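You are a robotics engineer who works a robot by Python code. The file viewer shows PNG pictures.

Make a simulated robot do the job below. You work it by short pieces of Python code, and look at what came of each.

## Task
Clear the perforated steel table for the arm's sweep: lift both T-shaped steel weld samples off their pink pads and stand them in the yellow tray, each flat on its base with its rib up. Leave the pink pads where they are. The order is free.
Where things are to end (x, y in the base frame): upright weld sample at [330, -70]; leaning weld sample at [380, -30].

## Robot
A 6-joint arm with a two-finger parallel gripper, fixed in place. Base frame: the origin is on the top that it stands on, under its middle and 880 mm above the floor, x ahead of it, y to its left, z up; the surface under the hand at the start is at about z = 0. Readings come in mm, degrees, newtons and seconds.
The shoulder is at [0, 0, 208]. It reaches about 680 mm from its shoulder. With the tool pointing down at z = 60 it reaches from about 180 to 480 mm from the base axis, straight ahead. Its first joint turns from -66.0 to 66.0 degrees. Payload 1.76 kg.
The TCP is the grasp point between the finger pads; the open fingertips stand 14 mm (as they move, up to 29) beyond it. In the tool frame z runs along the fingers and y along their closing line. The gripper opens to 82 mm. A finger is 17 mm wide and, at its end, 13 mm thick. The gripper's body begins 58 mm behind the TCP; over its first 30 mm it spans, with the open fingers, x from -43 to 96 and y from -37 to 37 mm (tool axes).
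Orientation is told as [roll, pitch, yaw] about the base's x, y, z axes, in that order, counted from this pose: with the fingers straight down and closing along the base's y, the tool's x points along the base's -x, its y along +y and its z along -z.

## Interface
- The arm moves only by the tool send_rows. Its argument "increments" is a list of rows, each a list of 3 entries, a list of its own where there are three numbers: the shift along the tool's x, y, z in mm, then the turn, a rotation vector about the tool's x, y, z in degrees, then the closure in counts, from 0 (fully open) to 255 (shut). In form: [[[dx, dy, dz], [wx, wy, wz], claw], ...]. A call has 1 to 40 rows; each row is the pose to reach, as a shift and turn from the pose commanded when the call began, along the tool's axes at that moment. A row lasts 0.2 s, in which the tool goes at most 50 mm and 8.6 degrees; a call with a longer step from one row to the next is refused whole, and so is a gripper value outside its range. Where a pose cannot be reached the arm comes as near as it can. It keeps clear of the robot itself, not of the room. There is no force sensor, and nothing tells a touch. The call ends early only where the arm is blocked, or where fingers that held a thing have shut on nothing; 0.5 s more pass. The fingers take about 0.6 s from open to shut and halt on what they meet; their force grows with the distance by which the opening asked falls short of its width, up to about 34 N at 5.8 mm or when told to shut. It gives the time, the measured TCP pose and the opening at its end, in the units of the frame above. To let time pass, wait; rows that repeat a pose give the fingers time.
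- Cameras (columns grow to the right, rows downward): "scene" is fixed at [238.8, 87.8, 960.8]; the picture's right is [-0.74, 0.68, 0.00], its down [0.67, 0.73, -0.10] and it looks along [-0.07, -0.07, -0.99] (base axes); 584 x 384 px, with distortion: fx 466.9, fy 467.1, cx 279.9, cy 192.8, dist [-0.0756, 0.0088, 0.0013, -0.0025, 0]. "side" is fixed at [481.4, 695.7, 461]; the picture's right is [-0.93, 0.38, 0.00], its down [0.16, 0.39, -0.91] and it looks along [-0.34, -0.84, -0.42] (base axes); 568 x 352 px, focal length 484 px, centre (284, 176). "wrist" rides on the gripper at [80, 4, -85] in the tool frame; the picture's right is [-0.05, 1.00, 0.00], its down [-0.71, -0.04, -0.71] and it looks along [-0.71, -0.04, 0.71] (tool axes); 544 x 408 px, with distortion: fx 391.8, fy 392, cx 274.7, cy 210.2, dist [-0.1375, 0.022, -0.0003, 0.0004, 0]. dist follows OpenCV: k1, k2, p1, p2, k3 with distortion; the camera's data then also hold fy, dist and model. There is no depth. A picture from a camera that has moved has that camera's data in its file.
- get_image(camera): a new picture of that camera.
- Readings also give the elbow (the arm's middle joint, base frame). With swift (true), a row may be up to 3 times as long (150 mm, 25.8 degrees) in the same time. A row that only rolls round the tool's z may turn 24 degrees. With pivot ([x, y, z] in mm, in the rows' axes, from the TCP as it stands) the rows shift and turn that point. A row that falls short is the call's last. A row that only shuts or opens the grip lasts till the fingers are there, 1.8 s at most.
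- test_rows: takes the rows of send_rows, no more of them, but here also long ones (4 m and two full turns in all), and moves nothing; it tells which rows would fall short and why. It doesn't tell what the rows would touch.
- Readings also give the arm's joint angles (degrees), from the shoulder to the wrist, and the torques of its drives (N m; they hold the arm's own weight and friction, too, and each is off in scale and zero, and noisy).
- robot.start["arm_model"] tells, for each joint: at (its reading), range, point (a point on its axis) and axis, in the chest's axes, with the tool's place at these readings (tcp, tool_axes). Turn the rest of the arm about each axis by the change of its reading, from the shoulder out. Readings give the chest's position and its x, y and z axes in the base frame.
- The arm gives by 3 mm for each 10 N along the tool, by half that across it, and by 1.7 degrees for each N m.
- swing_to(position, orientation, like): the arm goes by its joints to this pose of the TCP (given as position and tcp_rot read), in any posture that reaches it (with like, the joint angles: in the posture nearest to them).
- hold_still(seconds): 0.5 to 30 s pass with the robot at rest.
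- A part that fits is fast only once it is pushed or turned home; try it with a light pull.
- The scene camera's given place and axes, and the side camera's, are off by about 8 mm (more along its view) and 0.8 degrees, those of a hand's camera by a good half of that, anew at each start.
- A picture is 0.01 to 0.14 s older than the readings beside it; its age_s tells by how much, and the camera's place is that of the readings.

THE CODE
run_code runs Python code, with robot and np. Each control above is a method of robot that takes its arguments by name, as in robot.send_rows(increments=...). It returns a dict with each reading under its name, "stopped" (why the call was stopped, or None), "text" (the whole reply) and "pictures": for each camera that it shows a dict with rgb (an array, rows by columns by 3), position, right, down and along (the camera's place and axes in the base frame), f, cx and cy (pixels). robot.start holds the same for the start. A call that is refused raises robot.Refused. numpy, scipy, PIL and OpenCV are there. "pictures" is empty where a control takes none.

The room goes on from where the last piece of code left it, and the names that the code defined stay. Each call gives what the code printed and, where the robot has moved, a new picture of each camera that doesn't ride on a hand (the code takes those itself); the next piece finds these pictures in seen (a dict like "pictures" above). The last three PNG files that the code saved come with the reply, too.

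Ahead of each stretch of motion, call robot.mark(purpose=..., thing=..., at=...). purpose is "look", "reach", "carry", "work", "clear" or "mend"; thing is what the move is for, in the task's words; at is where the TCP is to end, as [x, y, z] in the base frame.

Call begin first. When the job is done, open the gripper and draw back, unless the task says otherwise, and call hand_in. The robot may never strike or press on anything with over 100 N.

Request:
begin()

```text
The code runs in /workdir/runs/start0.
time: 0.0
position: [294.1, 41.8, 279.2]
tcp_rot: [0.0, 0.1, 0.0]
width: 81.7
joint angles: [-8.2, 6.1, 0.0, 80.5, 0.2, 93.4, 8.0]
joint torques: [0.05, -6.8, -0.32, -4.11, 0.04, -0.03, -0.01]
elbow: [49.9, 5.2, 433.3]
chest position: [-0.8, -0.8, 206.9]
chest axes: [[1.0, -0.0002, 0.0], [0.0002, 1.0, 0.0], [0.0, 0.0, 1.0]]
at 0 s; pictures: scene, side
```

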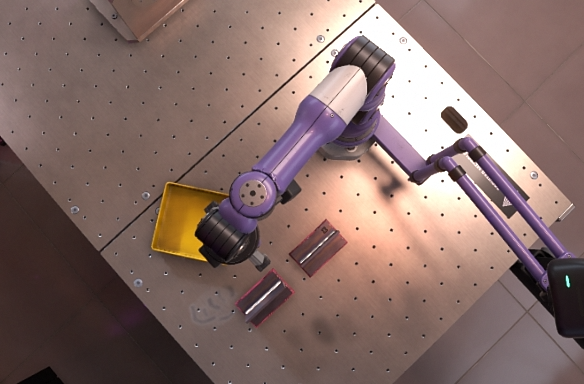

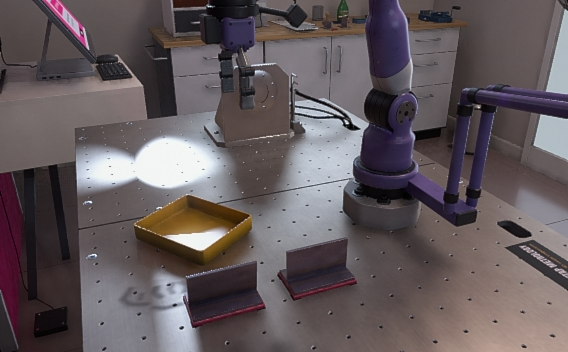

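```python
from PIL import Image
import cv2
print(robot.start.keys())
print(robot.start['arm_model'])
P={}
for c in ['scene','side','wrist']:
    r=robot.get_image(camera=c); P[c]=r['pictures'][c]
    print(c,{k:v for k,v in P[c].items() if k!='rgb'})
def crop(p,box,s,name):
    im=Image.fromarray(p['rgb'].astype(np.uint8)).crop(box)
    im=im.resize((im.width*s,im.height*s),Image.BICUBIC); im.save(name)
crop(P['scene'],(220,200,360,340),7,'a.png')
crop(P['side'],(170,220,370,340),6,'b.png')
crop(P['wrist'],(0,0,544,408),2,'c.png')
```

```text
dict_keys(['stopped', 'text', 'time', 'position', 'tcp_rot', 'width', 'joint angles', 'joint torques', 'elbow', 'chest position', 'chest axes', 'pictures', 'arm_model'])
{'at': [-8.16, 6.08, 0.0, 80.54, 0.18, 93.37, 8.0], 'range': [[-64.0, 64.0], [-84.0, 118.0], [0.0, 0.0], [2.0, 147.0], [-84.0, 84.0], [-115.0, 115.0], [-172.0, 172.0]], 'point': [[0.0, 0.0, -108.0], [0.0, 0.0, 0.0], [7.2, 1.0, 68.7], [48.5, 7.0, 226.5], [242.7, 34.8, 262.9], [293.8, 42.0, 265.9], [293.8, 42.0, 204.9]], 'axis': [[0.0, 0.0, -1.0], [-0.142, 0.9899, 0.0], [0.0, 0.0, 0.0], [-0.142, 0.9899, 0.0], [0.0584, 0.0084, -0.9983], [-0.1389, 0.9903, 0.0002], [0.0003, 0.0002, -1.0]], 'slides': [False, False, False, False, False, False, False], 'tcp': [293.8, 42.0, 71.5], 'tool_axes': [[-1.0, 0.0002, -0.0003], [0.0002, 1.0, 0.0002], [0.0003, 0.0002, -1.0]]}
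scene {'position': array([238.8,  87.8, 960.8]), 'right': array([-0.7372,  0.6757,  0.    ]), 'down': array([ 0.6724,  0.7335, -0.0995]), 'along': array([-0.0672, -0.0733, -0.995 ]), 'f': 466.9, 'cx': 279.9, 'cy': 192.8, 'fy': 467.1, 'dist': array([-0.0756,  0.0088,  0.0013, -0.0025,  0.    ]), 'model': 'radial', 'age_s': 0.08}
side {'position': array([481.4, 695.7, 461. ]), 'right': array([-0.9253,  0.3793,  0.    ]), 'down': array([ 0.1587,  0.3871, -0.9083]), 'along': array([-0.3446, -0.8404, -0.4183]), 'f': 483.6, 'cx': 284.0, 'cy': 176.0, 'age_s': 0.096}
wrist {'position': array([214.8,  46.6, 363.1]), 'right': array([5.290e-02, 9.986e-01, 6.000e-04]), 'down': array([ 0.7059, -0.0379,  0.7073]), 'along': array([ 0.7063, -0.0369, -0.7069]), 'f': 391.8, 'cx': 274.7, 'cy': 210.2, 'fy': 392.0, 'dist': array([-0.1375,  0.022 , -0.0003,  0.0004,  0.    ]), 'model': 'radial', 'age_s': 0.078}
at 0 s; pictures: a.png, b.png, c.png
```

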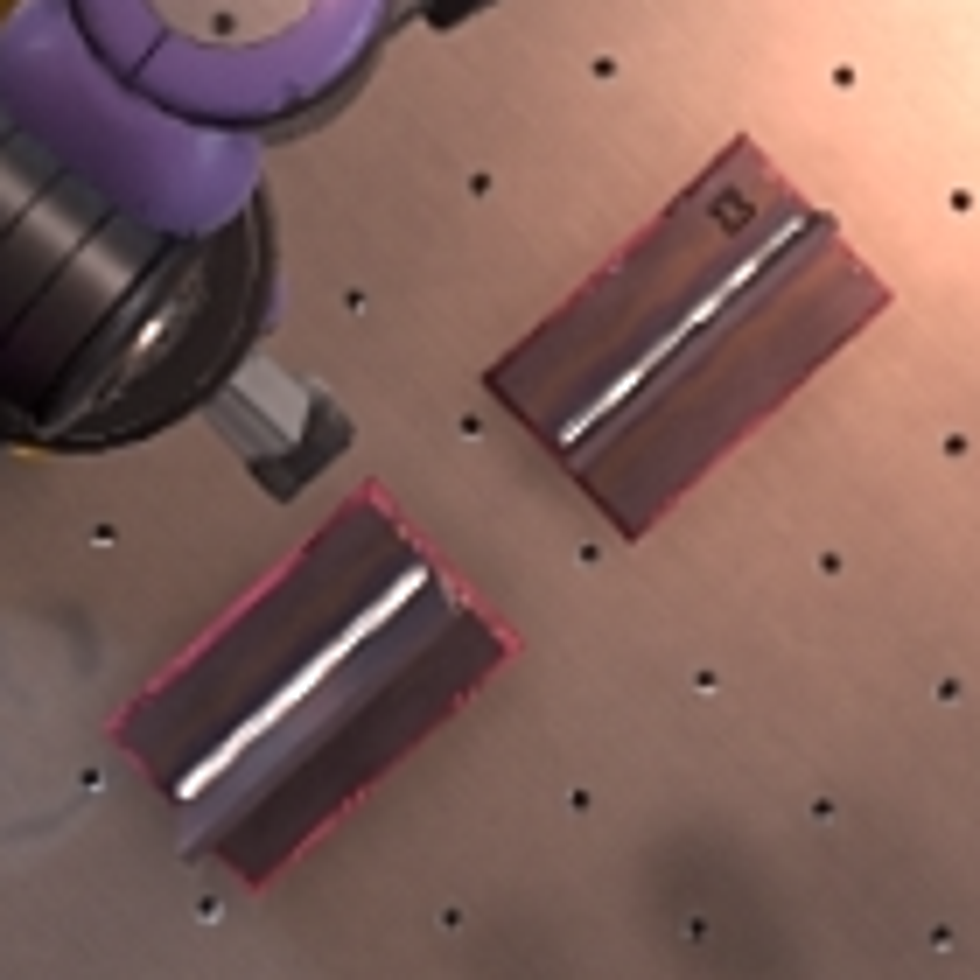

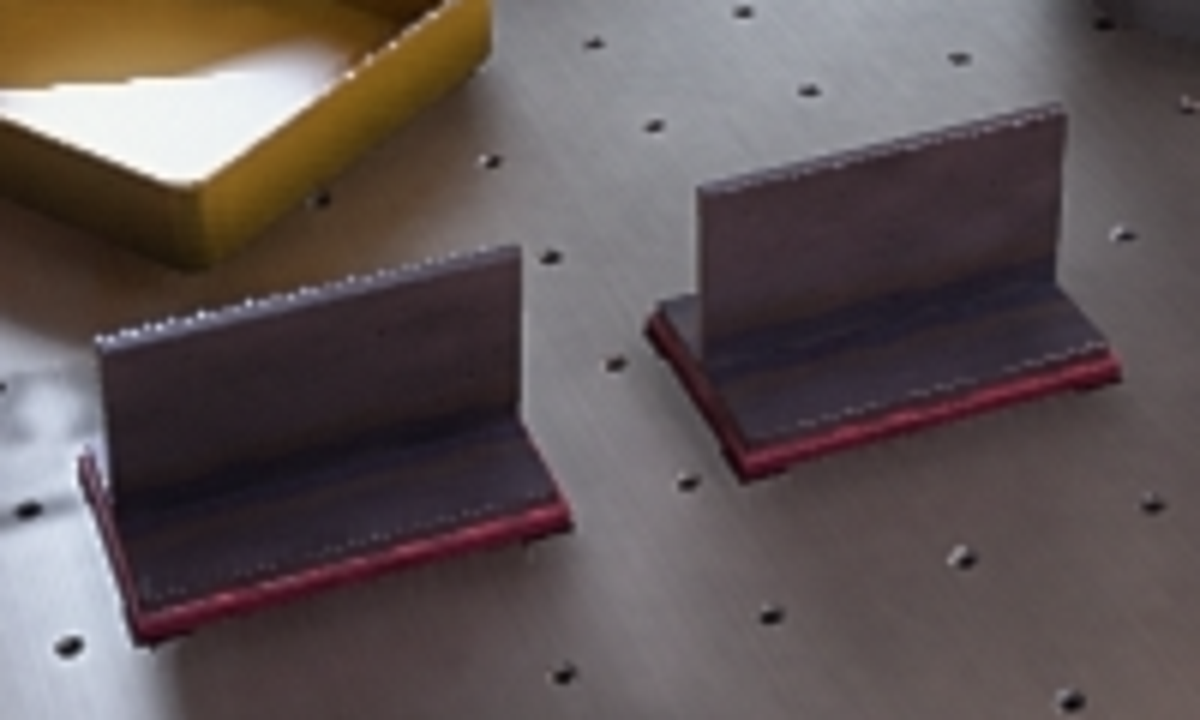

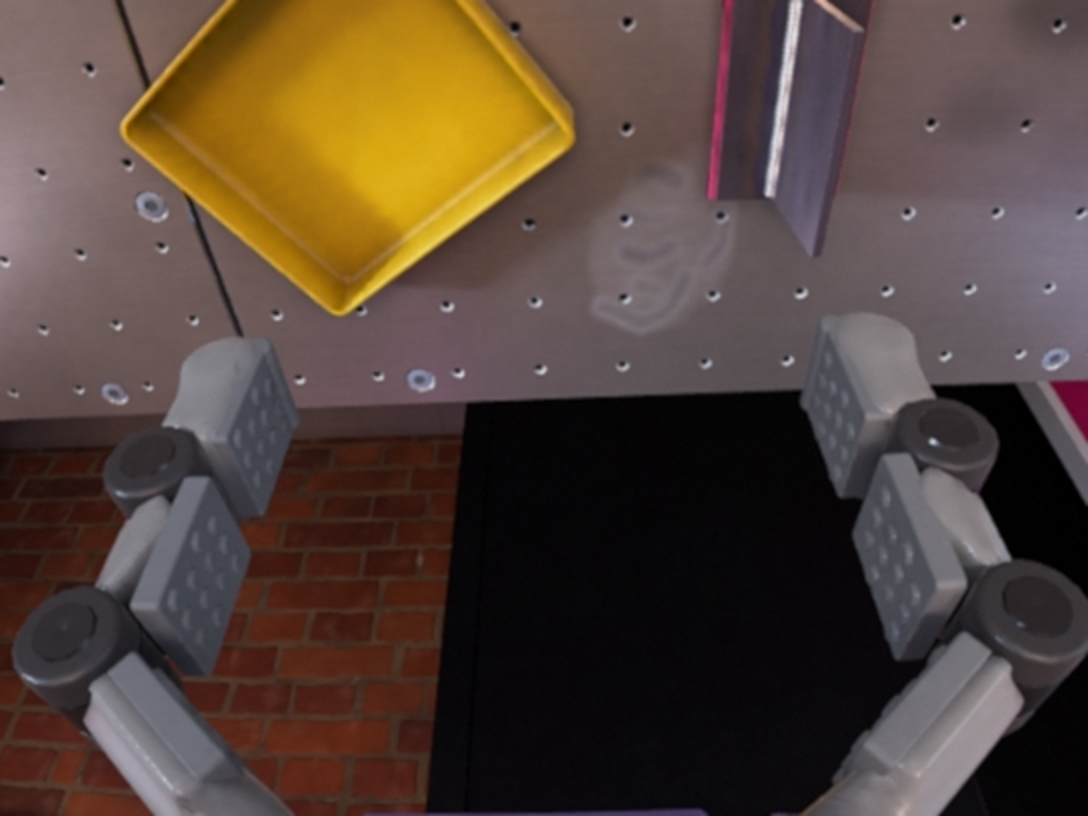

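```python
def ray(p,uv):
    K=np.array([[p['f'],0,p['cx']],[0,p.get('fy',p['f']),p['cy']],[0,0,1.]])
    d=np.array(p.get('dist',np.zeros(5)),float)
    n=cv2.undistortPoints(np.array([[uv]],float),K,d)[0,0]
    v=np.array(p['right'])*n[0]+np.array(p['down'])*n[1]+np.array(p['along'])
    return np.array(p['position'],float),v/np.linalg.norm(v)
def onz(p,uv,z):
    o,v=ray(p,uv); return o+v*(z-o[2])/v[2]
def proj(p,X):
    X=np.atleast_2d(np.array(X,float))-np.array(p['position'])
    c=np.stack([X@np.array(p['right']),X@np.array(p['down']),X@np.array(p['along'])],1)
    K=np.array([[p['f'],0,p['cx']],[0,p.get('fy',p['f']),p['cy']],[0,0,1.]])
    d=np.array(p.get('dist',np.zeros(5)),float)
    return cv2.projectPoints(c,np.zeros(3),np.zeros(3),K,d)[0][:,0]
def tri(*obs):
    A=np.zeros((3,3));b=np.zeros(3);R=[]
    for p,uv in obs:
        o,v=ray(p,uv);M=np.eye(3)-np.outer(v,v);A+=M;b+=M@o;R.append((M,o))
    X=np.linalg.solve(A,b)
    return X.round(1),[round(float(np.linalg.norm(M@(X-o))),1) for M,o in R]
sc=lambda x,y:(220+x/7-.5,200+y/7-.5)
sd=lambda x,y:(170+x/6-.5,220+y/6-.5)
wr=lambda x,y:(x/2-.5,y/2-.5)
for n,a,b in [('A top +x',(580,470),(702,190)),('A top -x',(828,220),(1063,107)),('A pad +x+y',(633,542),(745,462)),('A pad -x+y',(893,295),(1120,358)),('A pad +x-y',(483,378),(648,322)),
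 ('B top +x',(188,856),(100,346)),('B top -x',(458,604),(520,248)),('B pad +x+y',(256,893),(140,625)),('B pad -x+y',(523,647),(572,508)),('B pad +x-y',(105,731),(80,457))]:
    print(n,tri((P['scene'],sc(*a)),(P['side'],sd(*b))))
print('B top +x',tri((P['scene'],sc(188,856)),(P['wrist'],wr(816,255))),tri((P['side'],sd(100,346)),(P['wrist'],wr(816,255))))
print('B top -x',tri((P['scene'],sc(458,604)),(P['wrist'],wr(860,31))),tri((P['side'],sd(520,248)),(P['wrist'],wr(860,31))))
crop(P['scene'],(120,160,260,300),7,'a.png')
crop(P['side'],(70,180,270,300),6,'b.png')
crop(P['wrist'],(330,0,470,140),7,'c.png')
```

```text
A top +x (array([247.8, 152.1,  68.7]), [6.2, 6.2])
A top -x (array([149.7, 149. ,  67.3]), [3.8, 3.8])
A pad +x+y (array([249.9, 182.2,   9.9]), [5.4, 5.4])
A pad -x+y (array([145.9, 181. ,  10.4]), [5.2, 5.2])
A pad +x-y (array([250. , 118.6,   7.9]), [5.3, 5.3])
B top +x (array([395.4, 157.6,  67.6]), [6.1, 6.1])
B top -x (array([296.3, 156.6,  67.4]), [6.0, 6.0])
B pad +x+y (array([397.3, 183.1,   9.8]), [5.6, 5.6])
B pad -x+y (array([294. , 182.8,  10.1]), [5.9, 5.9])
B pad +x-y (array([398.1, 120.1,  10. ]), [5.3, 5.3])
B top +x (array([388. , 150.7,  97.1]), [6.9, 6.9]) (array([404.7, 155.5,  70.8]), [4.0, 4.0])
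B top -x (array([295.1, 150.1, 100.4]), [8.6, 8.6]) (array([307. , 156.7,  70.9]), [4.2, 4.2])
at 0 s; pictures: a.png, b.png, c.png
```

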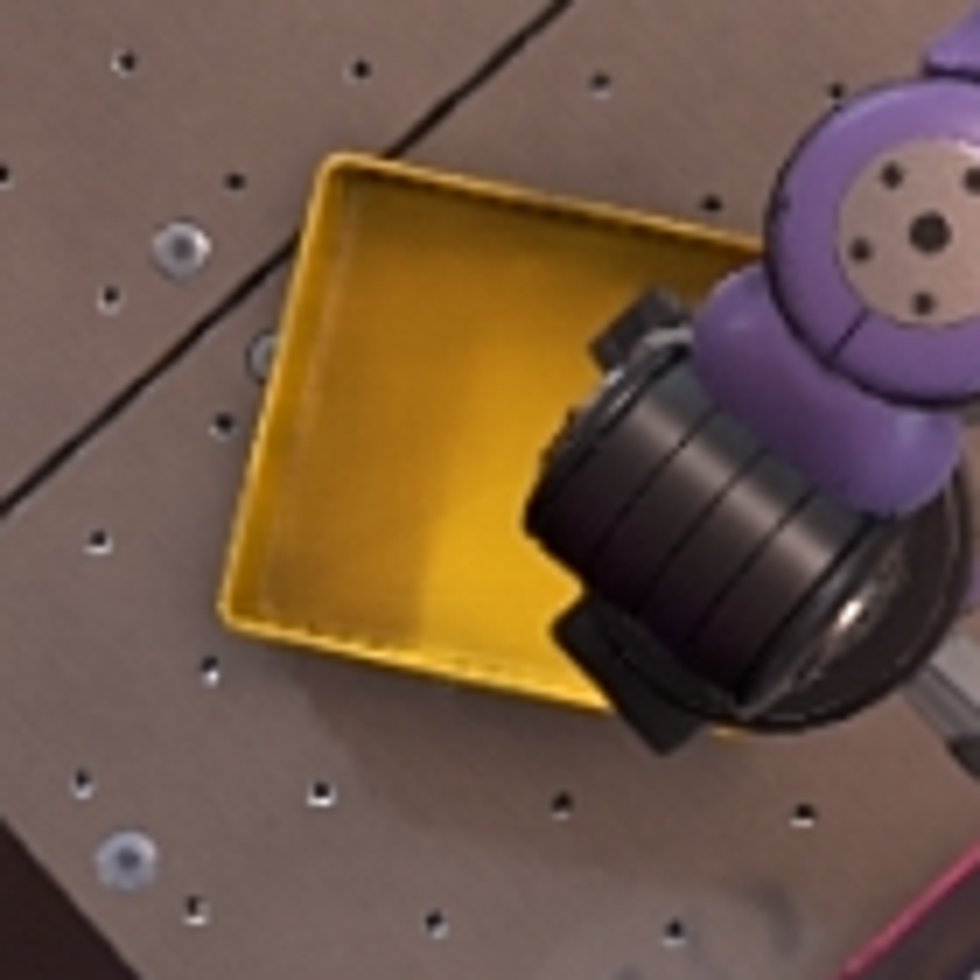

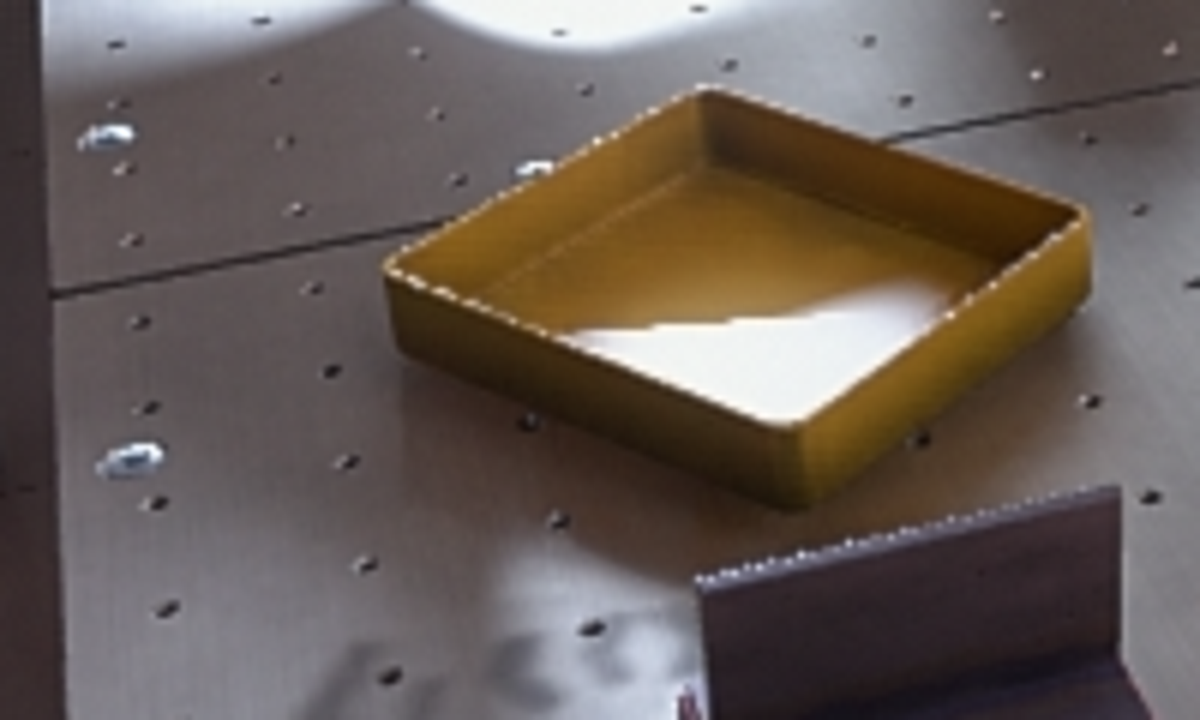

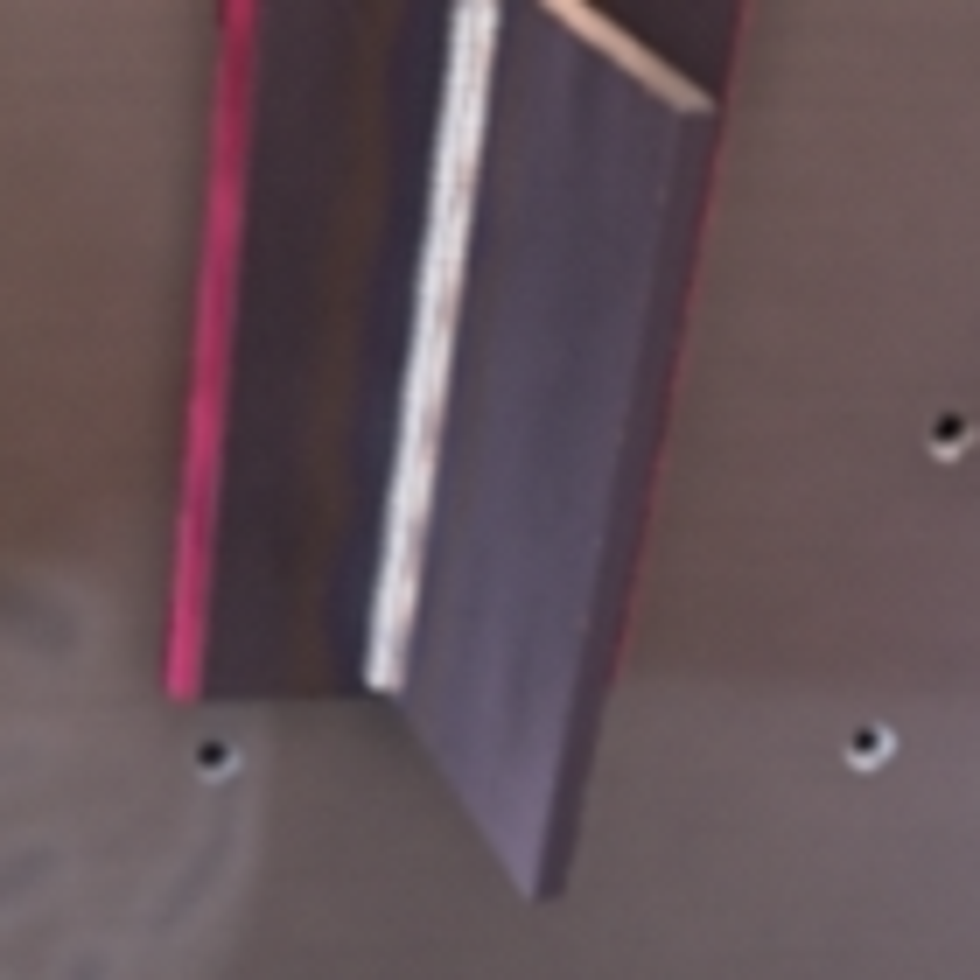

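```python
from scipy import ndimage as ni
def holes(p,s1=0.9,s2=3,th=0.18):
    g=p['rgb'].astype(float).mean(2)
    a=ni.gaussian_filter(g,s1); b=ni.median_filter(g,11)
    d=(b-a)/(b+10)
    m=(d==ni.maximum_filter(d,7))&(d>th)
    out=[]
    for v,u in zip(*np.nonzero(m)):
        if u<6 or v<6 or u>g.shape[1]-7 or v>g.shape[0]-7: continue
        ring=[d[v+int(round(5*np.sin(t))),u+int(round(5*np.cos(t)))] for t in np.linspace(0,6.28,16)]
        if np.max(np.abs(ring))>0.1: continue
        w=np.clip(d[v-2:v+3,u-2:u+3]-d[v,u]*0.4,0,None)
        yy,xx=np.mgrid[-2:3,-2:3]
        out.append((u+(w*xx).sum()/w.sum(),v+(w*yy).sum()/w.sum()))
    return np.array(out)
H={c:holes(P[c],th=0.14) for c in P}
import matplotlib; matplotlib.use('Agg')
```

```text
Traceback (most recent call last):
  File "code3", line 18, in <module>
    import matplotlib; matplotlib.use('Agg')
    ^^^^^^^^^^^^^^^^^
ModuleNotFoundError: No module named 'matplotlib'
at 0 s; pictures: none, as the robot has not moved
```

```python
np.set_printoptions(suppress=True,linewidth=200,precision=2)
im=np.full((1000,1000,3),255,np.uint8)
for c,col in zip(P,[(255,0,0),(0,160,0),(0,0,255)]):
    X=np.array([onz(P[c],h,0) for h in H[c]])
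    k=(X[:,0]>100)&(X[:,0]<560)&(X[:,1]>-130)&(X[:,1]<330)
    print(c,len(X)); print(sorted([tuple(x) for x in X[k][:,:2].round().astype(int).tolist()]))
    for x in X:
        if np.abs(x).max()<2000: cv2.circle(im,(int(x[1]+500),int(x[0]+300)),3,col,-1)
Image.fromarray(im).save('a.png')
```

```text
scene 220
[(106, 279), (106, 329), (107, 78), (107, 128), (107, 178), (107, 228), (108, -122), (108, -72), (108, 28), (137, 17), (139, 40), (144, 122), (144, 183), (155, 329), (156, 279), (157, 78), (157, 229), (158, -121), (158, -71), (206, 279), (206, 329), (207, 78), (207, 229), (208, -121), (213, -42), (216, -21), (231, -7), (234, -31), (255, 328), (256, 228), (256, 279), (257, -122), (257, 78), (305, 328), (306, 229), (306, 280), (355, 328), (356, 79), (356, 229), (356, 279), (405, 229), (405, 278), (406, 29), (406, 79), (406, 178), (407, 128), (455, 179), (455, 228), (456, -71), (456, -21), (456, 79), (456, 128), (457, -121), (457, 29), (505, 29), (505, 129), (506, -71), (506, -22), (506, 79), (506, 178), (507, -120)]
side 106
[(112, -84), (113, -33), (113, 18), (114, 121), (114, 172), (115, 222), (115, 273), (115, 323), (163, -84), (163, -33), (164, 18), (166, 222), (166, 272), (213, -83), (214, -33), (214, 18), (216, 223), (216, 273), (263, 19), (265, 120), (266, 172), (266, 222), (314, 18), (316, 222), (367, 223), (416, 70), (417, 171), (465, -82), (465, -31), (466, 21), (466, 70), (467, 121), (467, 171), (515, -82), (516, -31), (516, 20), (516, 71), (516, 121)]
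wrist 18
[(429, 125)]
at 0 s; pictures: a.png
```

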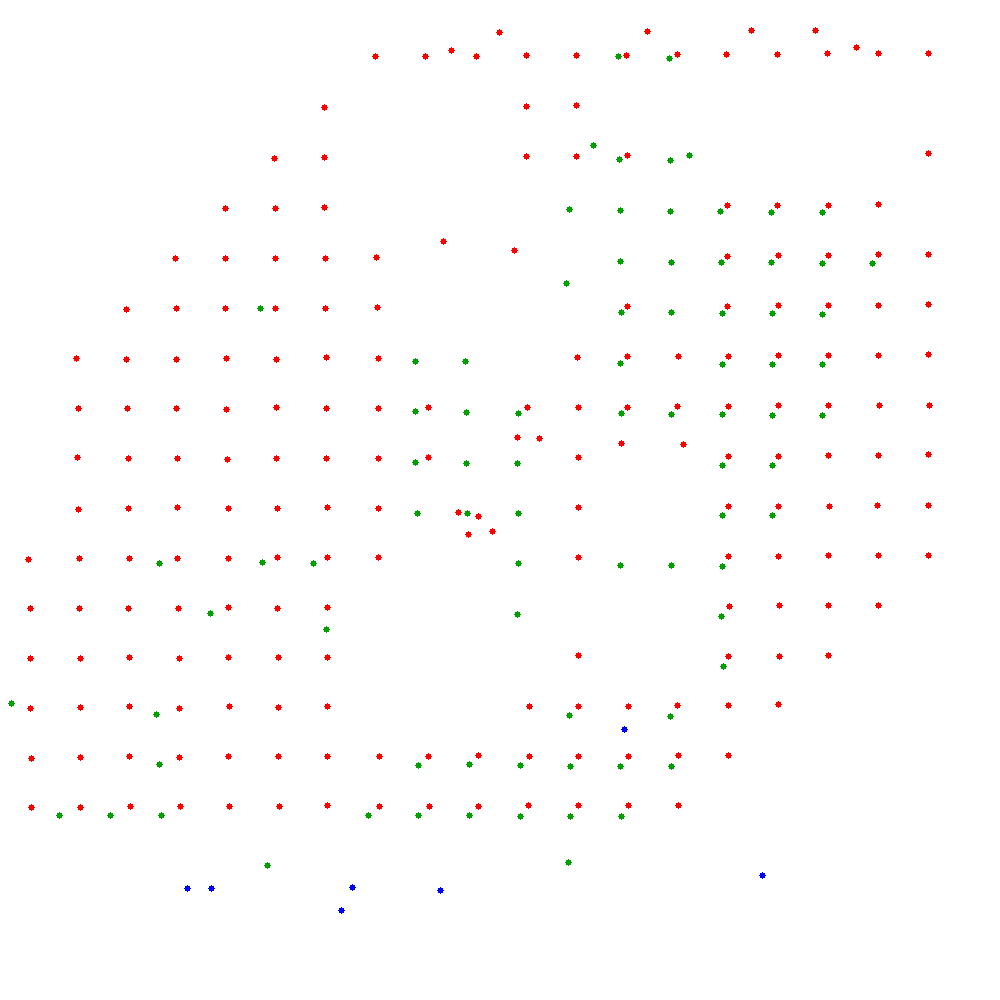

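```python
from scipy.optimize import least_squares
from scipy.spatial.transform import Rotation as Rot
wh=[(628,23),(627,129),(626,220),(722,217),(529,224),(447,306),(535,302),(625,299),(714,295),(801,293),(887,291),(970,289),(1050,288),(908,213),(997,212),(932,125),(1026,126),(958,22),(1059,26),(541,369),(623,366),(705,363),(787,360),(945,356),(1020,354),(458,373),(378,376),(300,380),(277,315),(193,320),(117,325),(43,329),(162,247),(81,254),(127,164),(42,173),(89,69)]
wh=np.array([wr(*x) for x in wh])
print(np.array([onz(P['wrist'],h,0)[:2] for h in wh]).round().tolist())
H['wrist']=wh
def adj(p,x):
    q=dict(p); R=Rot.from_rotvec(np.radians(x[3:6])).as_matrix()
    q['position']=np.array(p['position'])+x[:3]
    for k in('right','down','along'): q[k]=R@np.array(p[k])
    return q
off={'scene':(6.5,28.5),'side':(15,21),'wrist':(28,25)}
```

```text
[[329.0, 75.0], [380.0, 75.0], [430.0, 75.0], [430.0, 126.0], [430.0, 24.0], [481.0, -27.0], [481.0, 24.0], [482.0, 75.0], [481.0, 126.0], [482.0, 176.0], [482.0, 227.0], [482.0, 278.0], [482.0, 329.0], [431.0, 227.0], [431.0, 278.0], [381.0, 227.0], [381.0, 278.0], [330.0, 227.0], [330.0, 278.0], [532.0, 24.0], [532.0, 75.0], [532.0, 125.0], [532.0, 176.0], [533.0, 277.0], [533.0, 328.0], [532.0, -27.0], [532.0, -78.0], [532.0, -128.0], [481.0, -128.0], [481.0, -181.0], [481.0, -231.0], [480.0, -283.0], [429.0, -181.0], [429.0, -231.0], [379.0, -181.0], [378.0, -231.0], [328.0, -180.0]]
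at 0 s; pictures: none, as the robot has not moved
```

```python
obs={}
for c in P:
    X=np.array([onz(P[c],h,0)[:2] for h in H[c]])
    o=np.array(off[c]); ij=np.round((X-o)/50); e=np.abs(X-o-ij*50).max(1)
    k=(e<(3 if c=='scene' else 8.5))&(np.abs(X).max(1)<560)
    if c=='side': k&=X[:,1]>-150
    obs[c]=(ij[k],H[c][k]); print(c,k.sum())
def gridpt(ij,g):
    a=np.radians(g[3]);R=np.array([[np.cos(a),-np.sin(a)],[np.sin(a),np.cos(a)]])
    xy=(ij*50-[300,50])@R.T+[300,50]+g[:2]
    return np.c_[xy,np.full(len(xy),g[2])]
def res(x):
    g=x[18:];r=[]
    for i,c in enumerate(P):
        d=x[6*i:6*i+6];q=adj(P[c],d)
        r.append(((proj(q,gridpt(obs[c][0],g))-obs[c][1])/0.4).ravel())
        s=0.55 if c=='wrist' else 1
        r.append(d[:3]/(5.5*s));r.append(d[3:]/(0.5*s))
    r.append([g[2]/1.5])
    return np.concatenate(r)
x0=np.zeros(22);x0[18:20]=[20,25]
s=least_squares(res,x0,loss='soft_l1',f_scale=2)
print(s.x[:18].reshape(3,6),s.x[18:],np.std(s.fun)); print(np.sqrt(np.diag(np.linalg.inv(s.jac.T@s.jac)))[18:])
Q={c:adj(P[c],s.x[6*i:6*i+6]) for i,c in enumerate(P)}; G=s.x[18:].copy(); SX=s.x.copy()
def meas():
  for n,a,b in [('A top +x',(580,470),(702,190)),('A top -x',(828,220),(1063,107)),('A pad +x+y',(633,542),(745,462)),('A pad -x+y',(893,295),(1120,358)),('A pad +x-y',(483,378),(648,322)),
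   ('B top +x',(188,856),(100,346)),('B top -x',(458,604),(520,248)),('B pad +x+y',(256,893),(140,625)),('B pad -x+y',(523,647),(572,508)),('B pad +x-y',(105,731),(80,457))]:
    print(n,tri((Q['scene'],sc(*a)),(Q['side'],sd(*b))))
  w2=lambda x,y:(330+x/7-.5,y/7-.5)
  print('B top +x',tri((Q['side'],sd(100,346)),(Q['wrist'],w2(547,900))))
  print('B top -x',tri((Q['side'],sd(520,248)),(Q['wrist'],w2(697,107))))
  s2=lambda x,y:(120+x/7-.5,160+y/7-.5); d2=lambda x,y:(70+x/6-.5,180+y/6-.5)
  print('tray -y',tri((Q['scene'],s2(330,158)),(Q['side'],d2(706,88)),(Q['wrist'],wr(123,128))))
  print('tray +x',tri((Q['scene'],s2(225,620)),(Q['side'],d2(386,268)),(Q['wrist'],wr(339,313))))
  print('tray +y',tri((Q['side'],d2(790,428)),(Q['wrist'],wr(572,138))))
  for z in (30,35): print('tray -x',onz(Q['side'],d2(1088,209),z))
  print('tray floor -y',tri((Q['side'],d2(708,165)),(Q['wrist'],wr(148,116))))
  for u in [(148,116),(347,284),(556,124)]: print(onz(Q['wrist'],wr(*u),3))
  for u in [(183,698),(200,698),(368,685),(402,695)]: print([onz(Q['wrist'],w2(*u),z) for z in (10,16,20)])
meas()
```

```text
scene 180
side 66
wrist 37
[[ 8.96  2.42  0.54 -0.21 -0.44 -0.36]
 [ 2.96 -0.15  3.14  0.39 -0.35  0.1 ]
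 [-3.41 -0.68 -5.22  0.28  0.05  0.17]] [23.12 26.54  0.73 -0.17] 0.6994594053853219
[3.   2.46 1.39 0.21]
A top +x (array([259.3, 153.2,  67.3]), [1.1, 1.1])
A top -x (array([161.5, 150.9,  65.6]), [1.0, 1.0])
A pad +x+y (array([261.8, 183.2,   8.5]), [0.1, 0.1])
A pad -x+y (array([158.1, 182.9,   9. ]), [0.1, 0.1])
A pad +x-y (array([261.6, 119.3,   5.8]), [0.1, 0.1])
B top +x (array([406.7, 157.2,  66.3]), [0.6, 0.6])
B top -x (array([307.7, 157.3,  66.1]), [0.6, 0.6])
B pad +x+y (array([409. , 182.7,   8.2]), [0.1, 0.1])
B pad -x+y (array([305.8, 183.4,   8.7]), [0.3, 0.3])
B pad +x-y (array([409.8, 119.4,   7.9]), [0.2, 0.2])
B top +x (array([406.9, 156.2,  65.5]), [0.4, 0.4])
B top -x (array([307.6, 156.1,  65.2]), [0.4, 0.4])
tray -y (array([ 343.3, -152.9,   29.6]), [0.9, 0.9, 1.6])
tray +x (array([453.3, -75.1,  30.1]), [1.0, 0.6, 1.1])
tray +y (array([363.6,  49.5,  29.8]), [0.6, 0.6])
tray -x [253.9  -31.14  30.  ]
tray -x [256.55 -22.77  35.  ]
tray floor -y (array([ 346.6, -151.2,    4. ]), [1.0, 1.0])
[ 347.89 -152.45    3.  ]
[452.56 -76.2    3.  ]
[367.95  42.71   3.  ]
[array([407.48, 118.49,  10.  ]), array([404.1 , 117.24,  16.  ]), array([401.84, 116.4 ,  20.  ])]
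[array([407.56, 120.92,  10.  ]), array([404.18, 119.63,  16.  ]), array([401.92, 118.77,  20.  ])]
[array([406.25, 144.87,  10.  ]), array([402.89, 143.16,  16.  ]), array([400.65, 142.02,  20.  ])]
[array([407.99, 150.  ,  10.  ]), array([404.6 , 148.21,  16.  ]), array([402.34, 147.01,  20.  ])]
at 0 s; pictures: none, as the robot has not moved
```

```python
R0=np.diag([-1.,1,-1])
def Rof(rpy): return Rot.from_euler('xyz',rpy,degrees=True).as_matrix()@R0
st=robot.start
Rs=Rof(st['tcp_rot']);ps=np.array(st['position'])
print('cam in tool',Rs.T@(P['wrist']['position']-ps),Rs.T@(Q['wrist']['position']-ps))
for cam in (P['wrist'],Q['wrist']):
  for y,pts in((-40.85,[(268,345),(298,420),(262,515),(228,452),(210,480),(250,552),(210,672),(160,610)]),(40.85,[(825,320),(801,398),(840,497),(868,425),(882,457),(852,530),(895,658),(940,592)])):
    out=[]
    for u in pts:
        o,v=ray(cam,wr(*u));o=Rs.T@(o-ps);v=Rs.T@v
        out.append((o+v*(y-o[1])/v[1])[[0,2]].round(1).tolist())
    print(y,out)
crop(P['wrist'],(50,160,170,280),8,'a.png');crop(P['wrist'],(385,145,505,265),8,'b.png')
crop(P['side'],(190,0,320,130),7,'c.png')
print(proj(Q['side'],[ps+Rs@[0,y,14] for y in(-47,47)]))
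```

```text
cam in tool [ 79.45   4.8  -83.76] [ 82.84   4.12 -78.53]
-40.85 [[9.0, 4.8], [-7.1, 5.1], [-5.2, -16.0], [8.6, -16.5], [10.1, -22.6], [-5.1, -22.5], [-4.0, -41.1], [10.4, -41.3]]
40.85 [[9.1, 4.9], [-8.6, 7.2], [-6.1, -15.6], [9.4, -16.6], [9.7, -22.4], [-5.6, -21.7], [-4.7, -41.2], [11.1, -42.2]]
-40.85 [[12.3, 10.2], [-3.8, 10.7], [-1.7, -10.6], [12.1, -11.1], [13.7, -17.3], [-1.5, -17.2], [-0.3, -35.8], [14.1, -36.0]]
40.85 [[12.7, 10.1], [-4.9, 12.2], [-2.7, -10.3], [12.7, -11.3], [13.0, -17.0], [-2.3, -16.3], [-1.6, -35.8], [14.2, -36.8]]
[[226.33  92.72]
 [245.51 109.93]]
at 0 s; pictures: a.png, b.png, c.png
```

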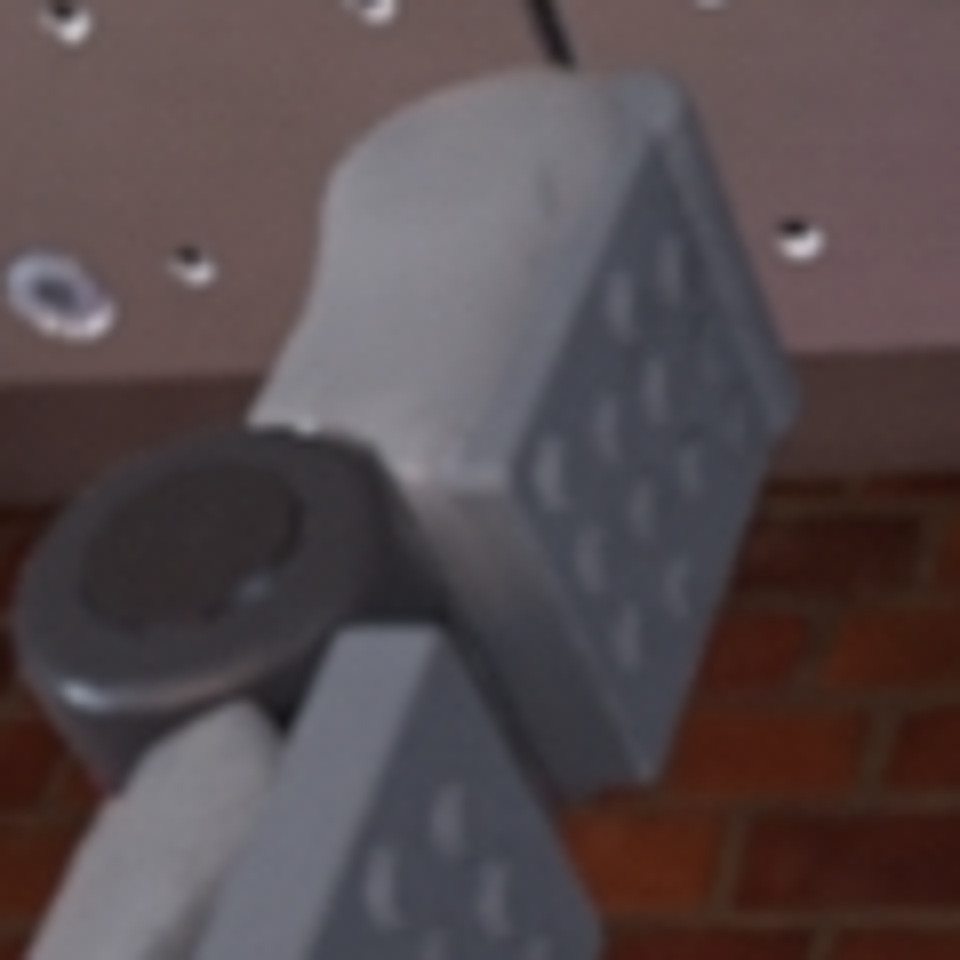

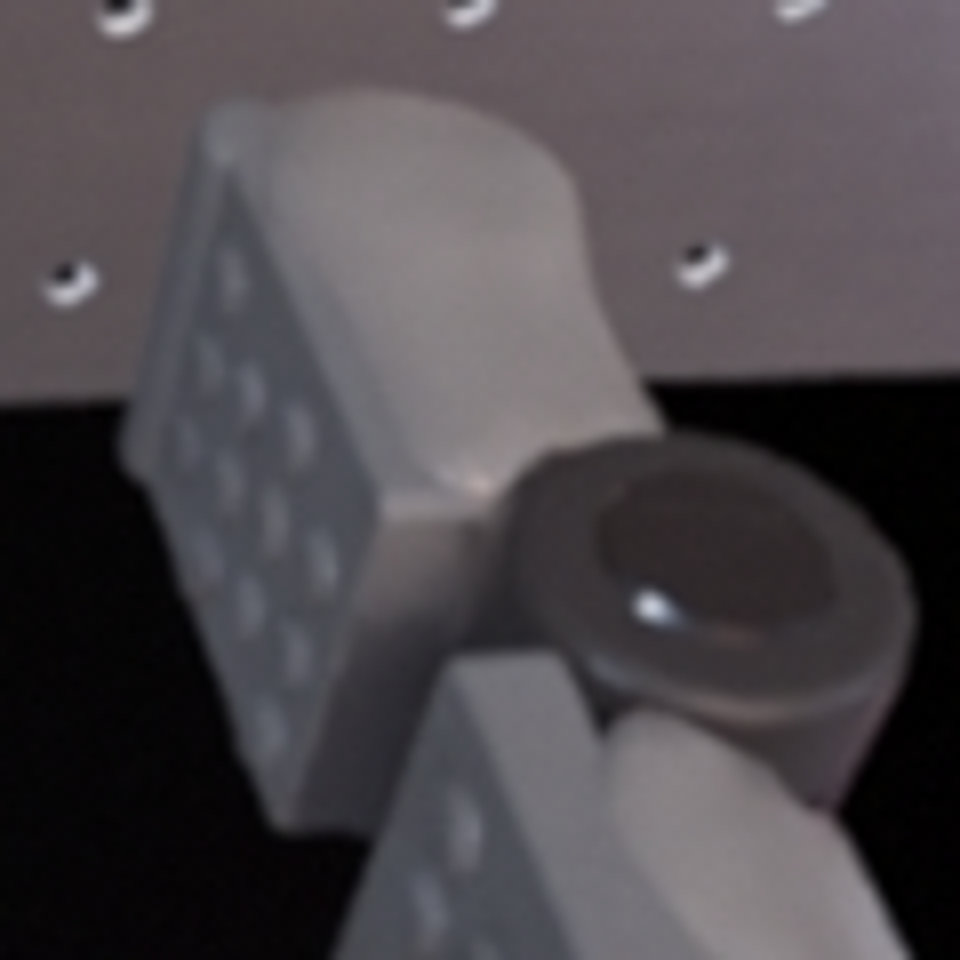

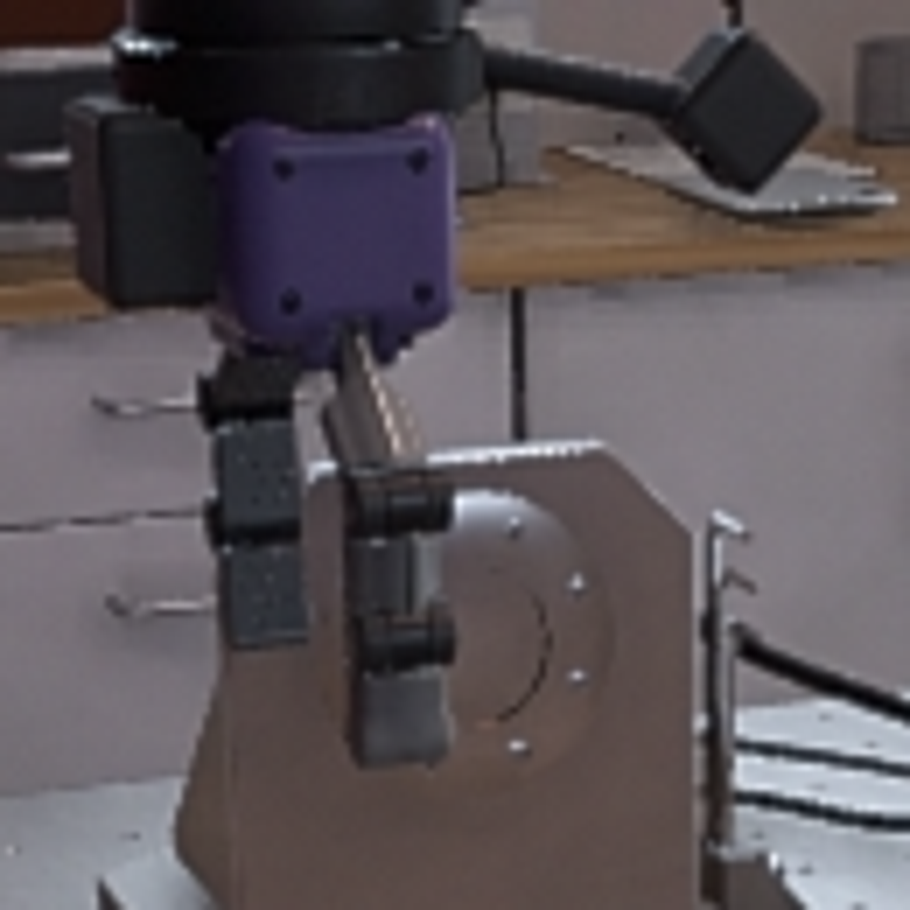

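```python
fa=lambda x,y:(50+x/8-.5,160+y/8-.5); fb=lambda x,y:(385+x/8-.5,145+y/8-.5)
padobs=[(-1,1,0,fa(660,135)),(-1,-1,0,fa(778,435)),(-1,-1,1,fa(652,778)),(-1,1,1,fa(508,480)),
        (1,1,0,fb(230,170)),(1,-1,0,fb(145,485)),(1,-1,1,fb(280,828)),(1,1,1,fb(385,510))]
def res2(x):
    r=[res(x[:22])]
    hw,z0,z1,hy=x[22:26]
    q=adj(P['wrist'],x[12:18])
    for sy,sx,k,uv in padobs:
        r.append((proj(q,ps+Rs@[sx*hw,sy*hy,(z0,z1)[k]])[0]-uv)/1.0)
    r.append([(hy-40.85)/0.5,(z0-11)/2])
    q=adj(P['side'],x[6:12])
    r.append(((proj(q,[ps+Rs@[0,y,14] for y in(-42,49)])-[[227.8,91.6],[246.9,108.8]])/0.7).ravel())
    return np.concatenate(r)
s=least_squares(res2,np.r_[SX,7.5,11,-11,40.85],loss='soft_l1',f_scale=2)
print(s.x[:18].reshape(3,6),s.x[18:],s.fun[-22:])
Q={c:adj(P[c],s.x[6*i:6*i+6]) for i,c in enumerate(P)}; G=s.x[18:22].copy(); SX2=s.x.copy()
meas()
from scipy.spatial.transform import Slerp
CMD={'p':ps.copy(),'R':Rs.copy(),'c':0}
def mkrows(poses):
    rows=[]
    for p,R,c in poses:
        rows.append([(CMD['R'].T@(np.array(p)-CMD['p'])).round(3).tolist(),np.degrees(Rot.from_matrix(CMD['R'].T@R).as_rotvec()).round(3).tolist(),int(round(c))])
    return rows
def go(poses):
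    r=robot.send_rows(increments=mkrows(poses))
    CMD.update(p=np.array(poses[-1][0],float),R=poses[-1][1],c=poses[-1][2])
    print(r['text']); 
    if r['stopped']: print('STOPPED',r['stopped'])
    return r
def ease(t): return t*t*(3-2*t)
def bez(ctrl,rpy,c,n,rr=(0,1),cr=(0,1),start=None):
    s0=start or (CMD['p'],CMD['R'],CMD['c'])
    C=np.array([s0[0]]+list(ctrl),float)
    from math import comb
    m=len(C)-1;t=np.linspace(0,1,400)[:,None]
    X=sum(comb(m,i)*t**i*(1-t)**(m-i)*C[i] for i in range(m+1))
    L=np.r_[0,np.cumsum(np.linalg.norm(np.diff(X,axis=0),axis=1))];L/=L[-1]
    sl=Slerp([0,1],Rot.from_matrix([s0[1],Rof(rpy)]));out=[]
    for k in range(1,n+1):
        u=ease(k/n);f=lambda r:float(np.clip((u-r[0])/(r[1]-r[0]),0,1))
        out.append((np.array([np.interp(u,L,X[:,j]) for j in range(3)]),sl(f(rr)).as_matrix(),s0[2]+(c-s0[2])*f(cr)))
    return out
path=bez([[213,152,215],[213,152,108]],[0,0,0.5],125,10,rr=(0,.8),cr=(0,.9))
print(robot.test_rows(increments=mkrows(path))['text'])
```

```text
[[10.96  2.51 -1.15 -0.21 -0.44 -0.15]
 [ 2.62  0.83  1.44  0.39 -0.35  0.32]
 [-0.57 -0.86 -6.5   0.29  0.15  0.4 ]] [25.2  26.92 -0.97  0.04  8.05 11.42 -6.62 41.89] [-0.94 -0.07 -1.13  0.12  1.24  0.77  1.12  0.49  0.55 -0.68  1.26 -0.62 -1.13 -0.01 -1.1   0.22  2.07  0.21  1.17  0.91  0.51  0.15]
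A top +x (array([261.1, 153.3,  65.6]), [1.1, 1.1])
A top -x (array([163.3, 150.7,  63.9]), [1.0, 1.0])
A pad +x+y (array([263.5, 183.4,   6.8]), [0.1, 0.1])
A pad -x+y (array([159.8, 182.7,   7.3]), [0.1, 0.1])
A pad +x-y (array([263.5, 119.5,   4.1]), [0.1, 0.1])
B top +x (array([408.5, 157.9,  64.6]), [0.6, 0.6])
B top -x (array([309.4, 157.6,  64.4]), [0.6, 0.6])
B pad +x+y (array([410.7, 183.4,   6.5]), [0.1, 0.1])
B pad -x+y (array([307.5, 183.7,   7. ]), [0.3, 0.3])
B pad +x-y (array([411.7, 120.1,   6.2]), [0.2, 0.2])
B top +x (array([408.7, 156.9,  63.9]), [0.3, 0.3])
B top -x (array([309.4, 156.5,  63.6]), [0.3, 0.3])
tray -y (array([ 346.3, -152.4,   28. ]), [0.9, 0.8, 1.5])
tray +x (array([456. , -74.2,  28.5]), [1.0, 0.5, 1.1])
tray +y (array([365.8,  50. ,  28.1]), [0.5, 0.5])
tray -x [257.26 -28.15  30.  ]
tray -x [259.89 -19.77  35.  ]
tray floor -y (array([ 349.6, -150.8,    2.3]), [1.0, 1.0])
[ 350.28 -151.15    3.  ]
[454.08 -74.77   3.  ]
[369.49  43.23   3.  ]
[array([408.51, 118.82,  10.  ]), array([405.15, 117.55,  16.  ]), array([402.91, 116.71,  20.  ])]
[array([408.59, 121.24,  10.  ]), array([405.23, 119.93,  16.  ]), array([402.98, 119.06,  20.  ])]
[array([407.19, 145.07,  10.  ]), array([403.85, 143.35,  16.  ]), array([401.62, 142.21,  20.  ])]
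[array([408.91, 150.19,  10.  ]), array([405.54, 148.38,  16.  ]), array([403.29, 147.17,  20.  ])]
every row is in reach
at 0 s; pictures: scene, side
```

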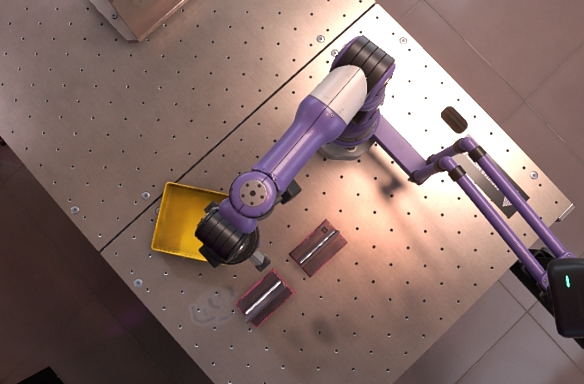

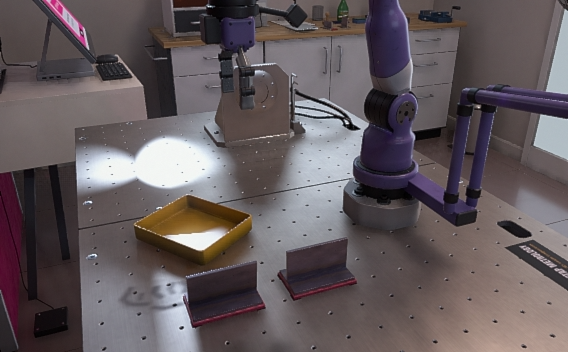

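```python
# wrist correction, held in the tool frame
WT=Rs.T@SX2[12:15]; WR=Rs.T@SX2[15:18]
def look(c):
    r=robot.get_image(camera=c);p=r['pictures'][c]
    if c=='wrist':
        R=Rof(r['tcp_rot']);q=adj(p,np.r_[R@WT,R@WR])
    else: q=adj(p,SX2[:6] if c=='scene' else SX2[6:12])
    q['raw']=p;q['tp']=np.array(r['position']);q['tR']=Rof(r['tcp_rot'])
    return q
robot.mark(purpose='reach',thing='upright weld sample',at=[212,152,58])
r=go(path)
V1={c:look(c) for c in P}
crop(V1['wrist'],(0,0,544,408),2,'a.png')
crop(V1['scene'],(130,160,270,290),7,'b.png')
crop(V1['side'],(170,140,400,340),5,'c.png')
```

```text
time: 2.5
position: [211.7, 152.7, 107.1]
tcp_rot: [-0.1, 0.1, 0.4]
width: 41.9
joint angles: [-35.5, 6.0, 0.0, 121.5, -0.1, 52.6, 35.3]
joint torques: [0.32, -5.95, -0.27, -3.39, -0.04, -0.08, -0.03]
elbow: [39.4, 30.2, 433.9]
joints allow a turn about the tool's z of: [130.0, -200.0]
chest position: [-0.8, -0.8, 206.9]
chest axes: [[1.0, 0.0, 0.0], [0.0, 1.0, 0.0], [0.0, 0.0, 1.0]]
Traceback (most recent call last):
  File "code9", line 13, in <module>
    V1={c:look(c) for c in P}
          ~~~~^^^
  File "code9", line 9, in look
    q['raw']=p;q['tp']=np.array(r['position']);q['tR']=Rof(r['tcp_rot'])
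                                ~^^^^^^^^^^^^
KeyError: 'position'
at 2 s; pictures: scene, side
```

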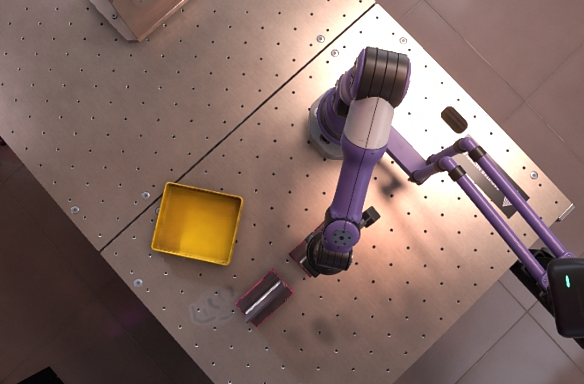

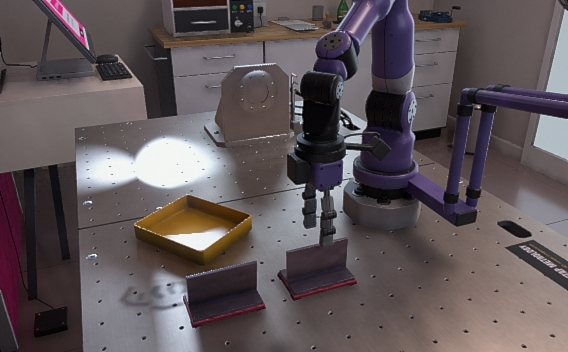

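```python
LAST=r
_go=go
def go(poses):
    global LAST
    LAST=_go(poses); return LAST
def look(c):
    p=robot.get_image(camera=c)['pictures'][c]
    R=Rof(LAST['tcp_rot'])
    if c=='wrist': q=adj(p,np.r_[R@WT,R@WR])
    else: q=adj(p,SX2[:6] if c=='scene' else SX2[6:12])
    q['raw']=p;q['tp']=np.array(LAST['position']);q['tR']=R
    return q
V1={c:look(c) for c in P}
print(V1['wrist']['raw']['position'],V1['wrist']['tR'].T@(V1['wrist']['raw']['position']-V1['wrist']['tp']))
crop(V1['wrist'],(0,0,544,408),2,'a.png')
crop(V1['scene'],(140,170,260,280),9,'b.png')
crop(V1['side'],(170,140,400,340),5,'c.png')
```

```text
[132.8 155.  192.9] [ 79.03   2.7  -85.67]
at 2 s; pictures: a.png, b.png, c.png
```

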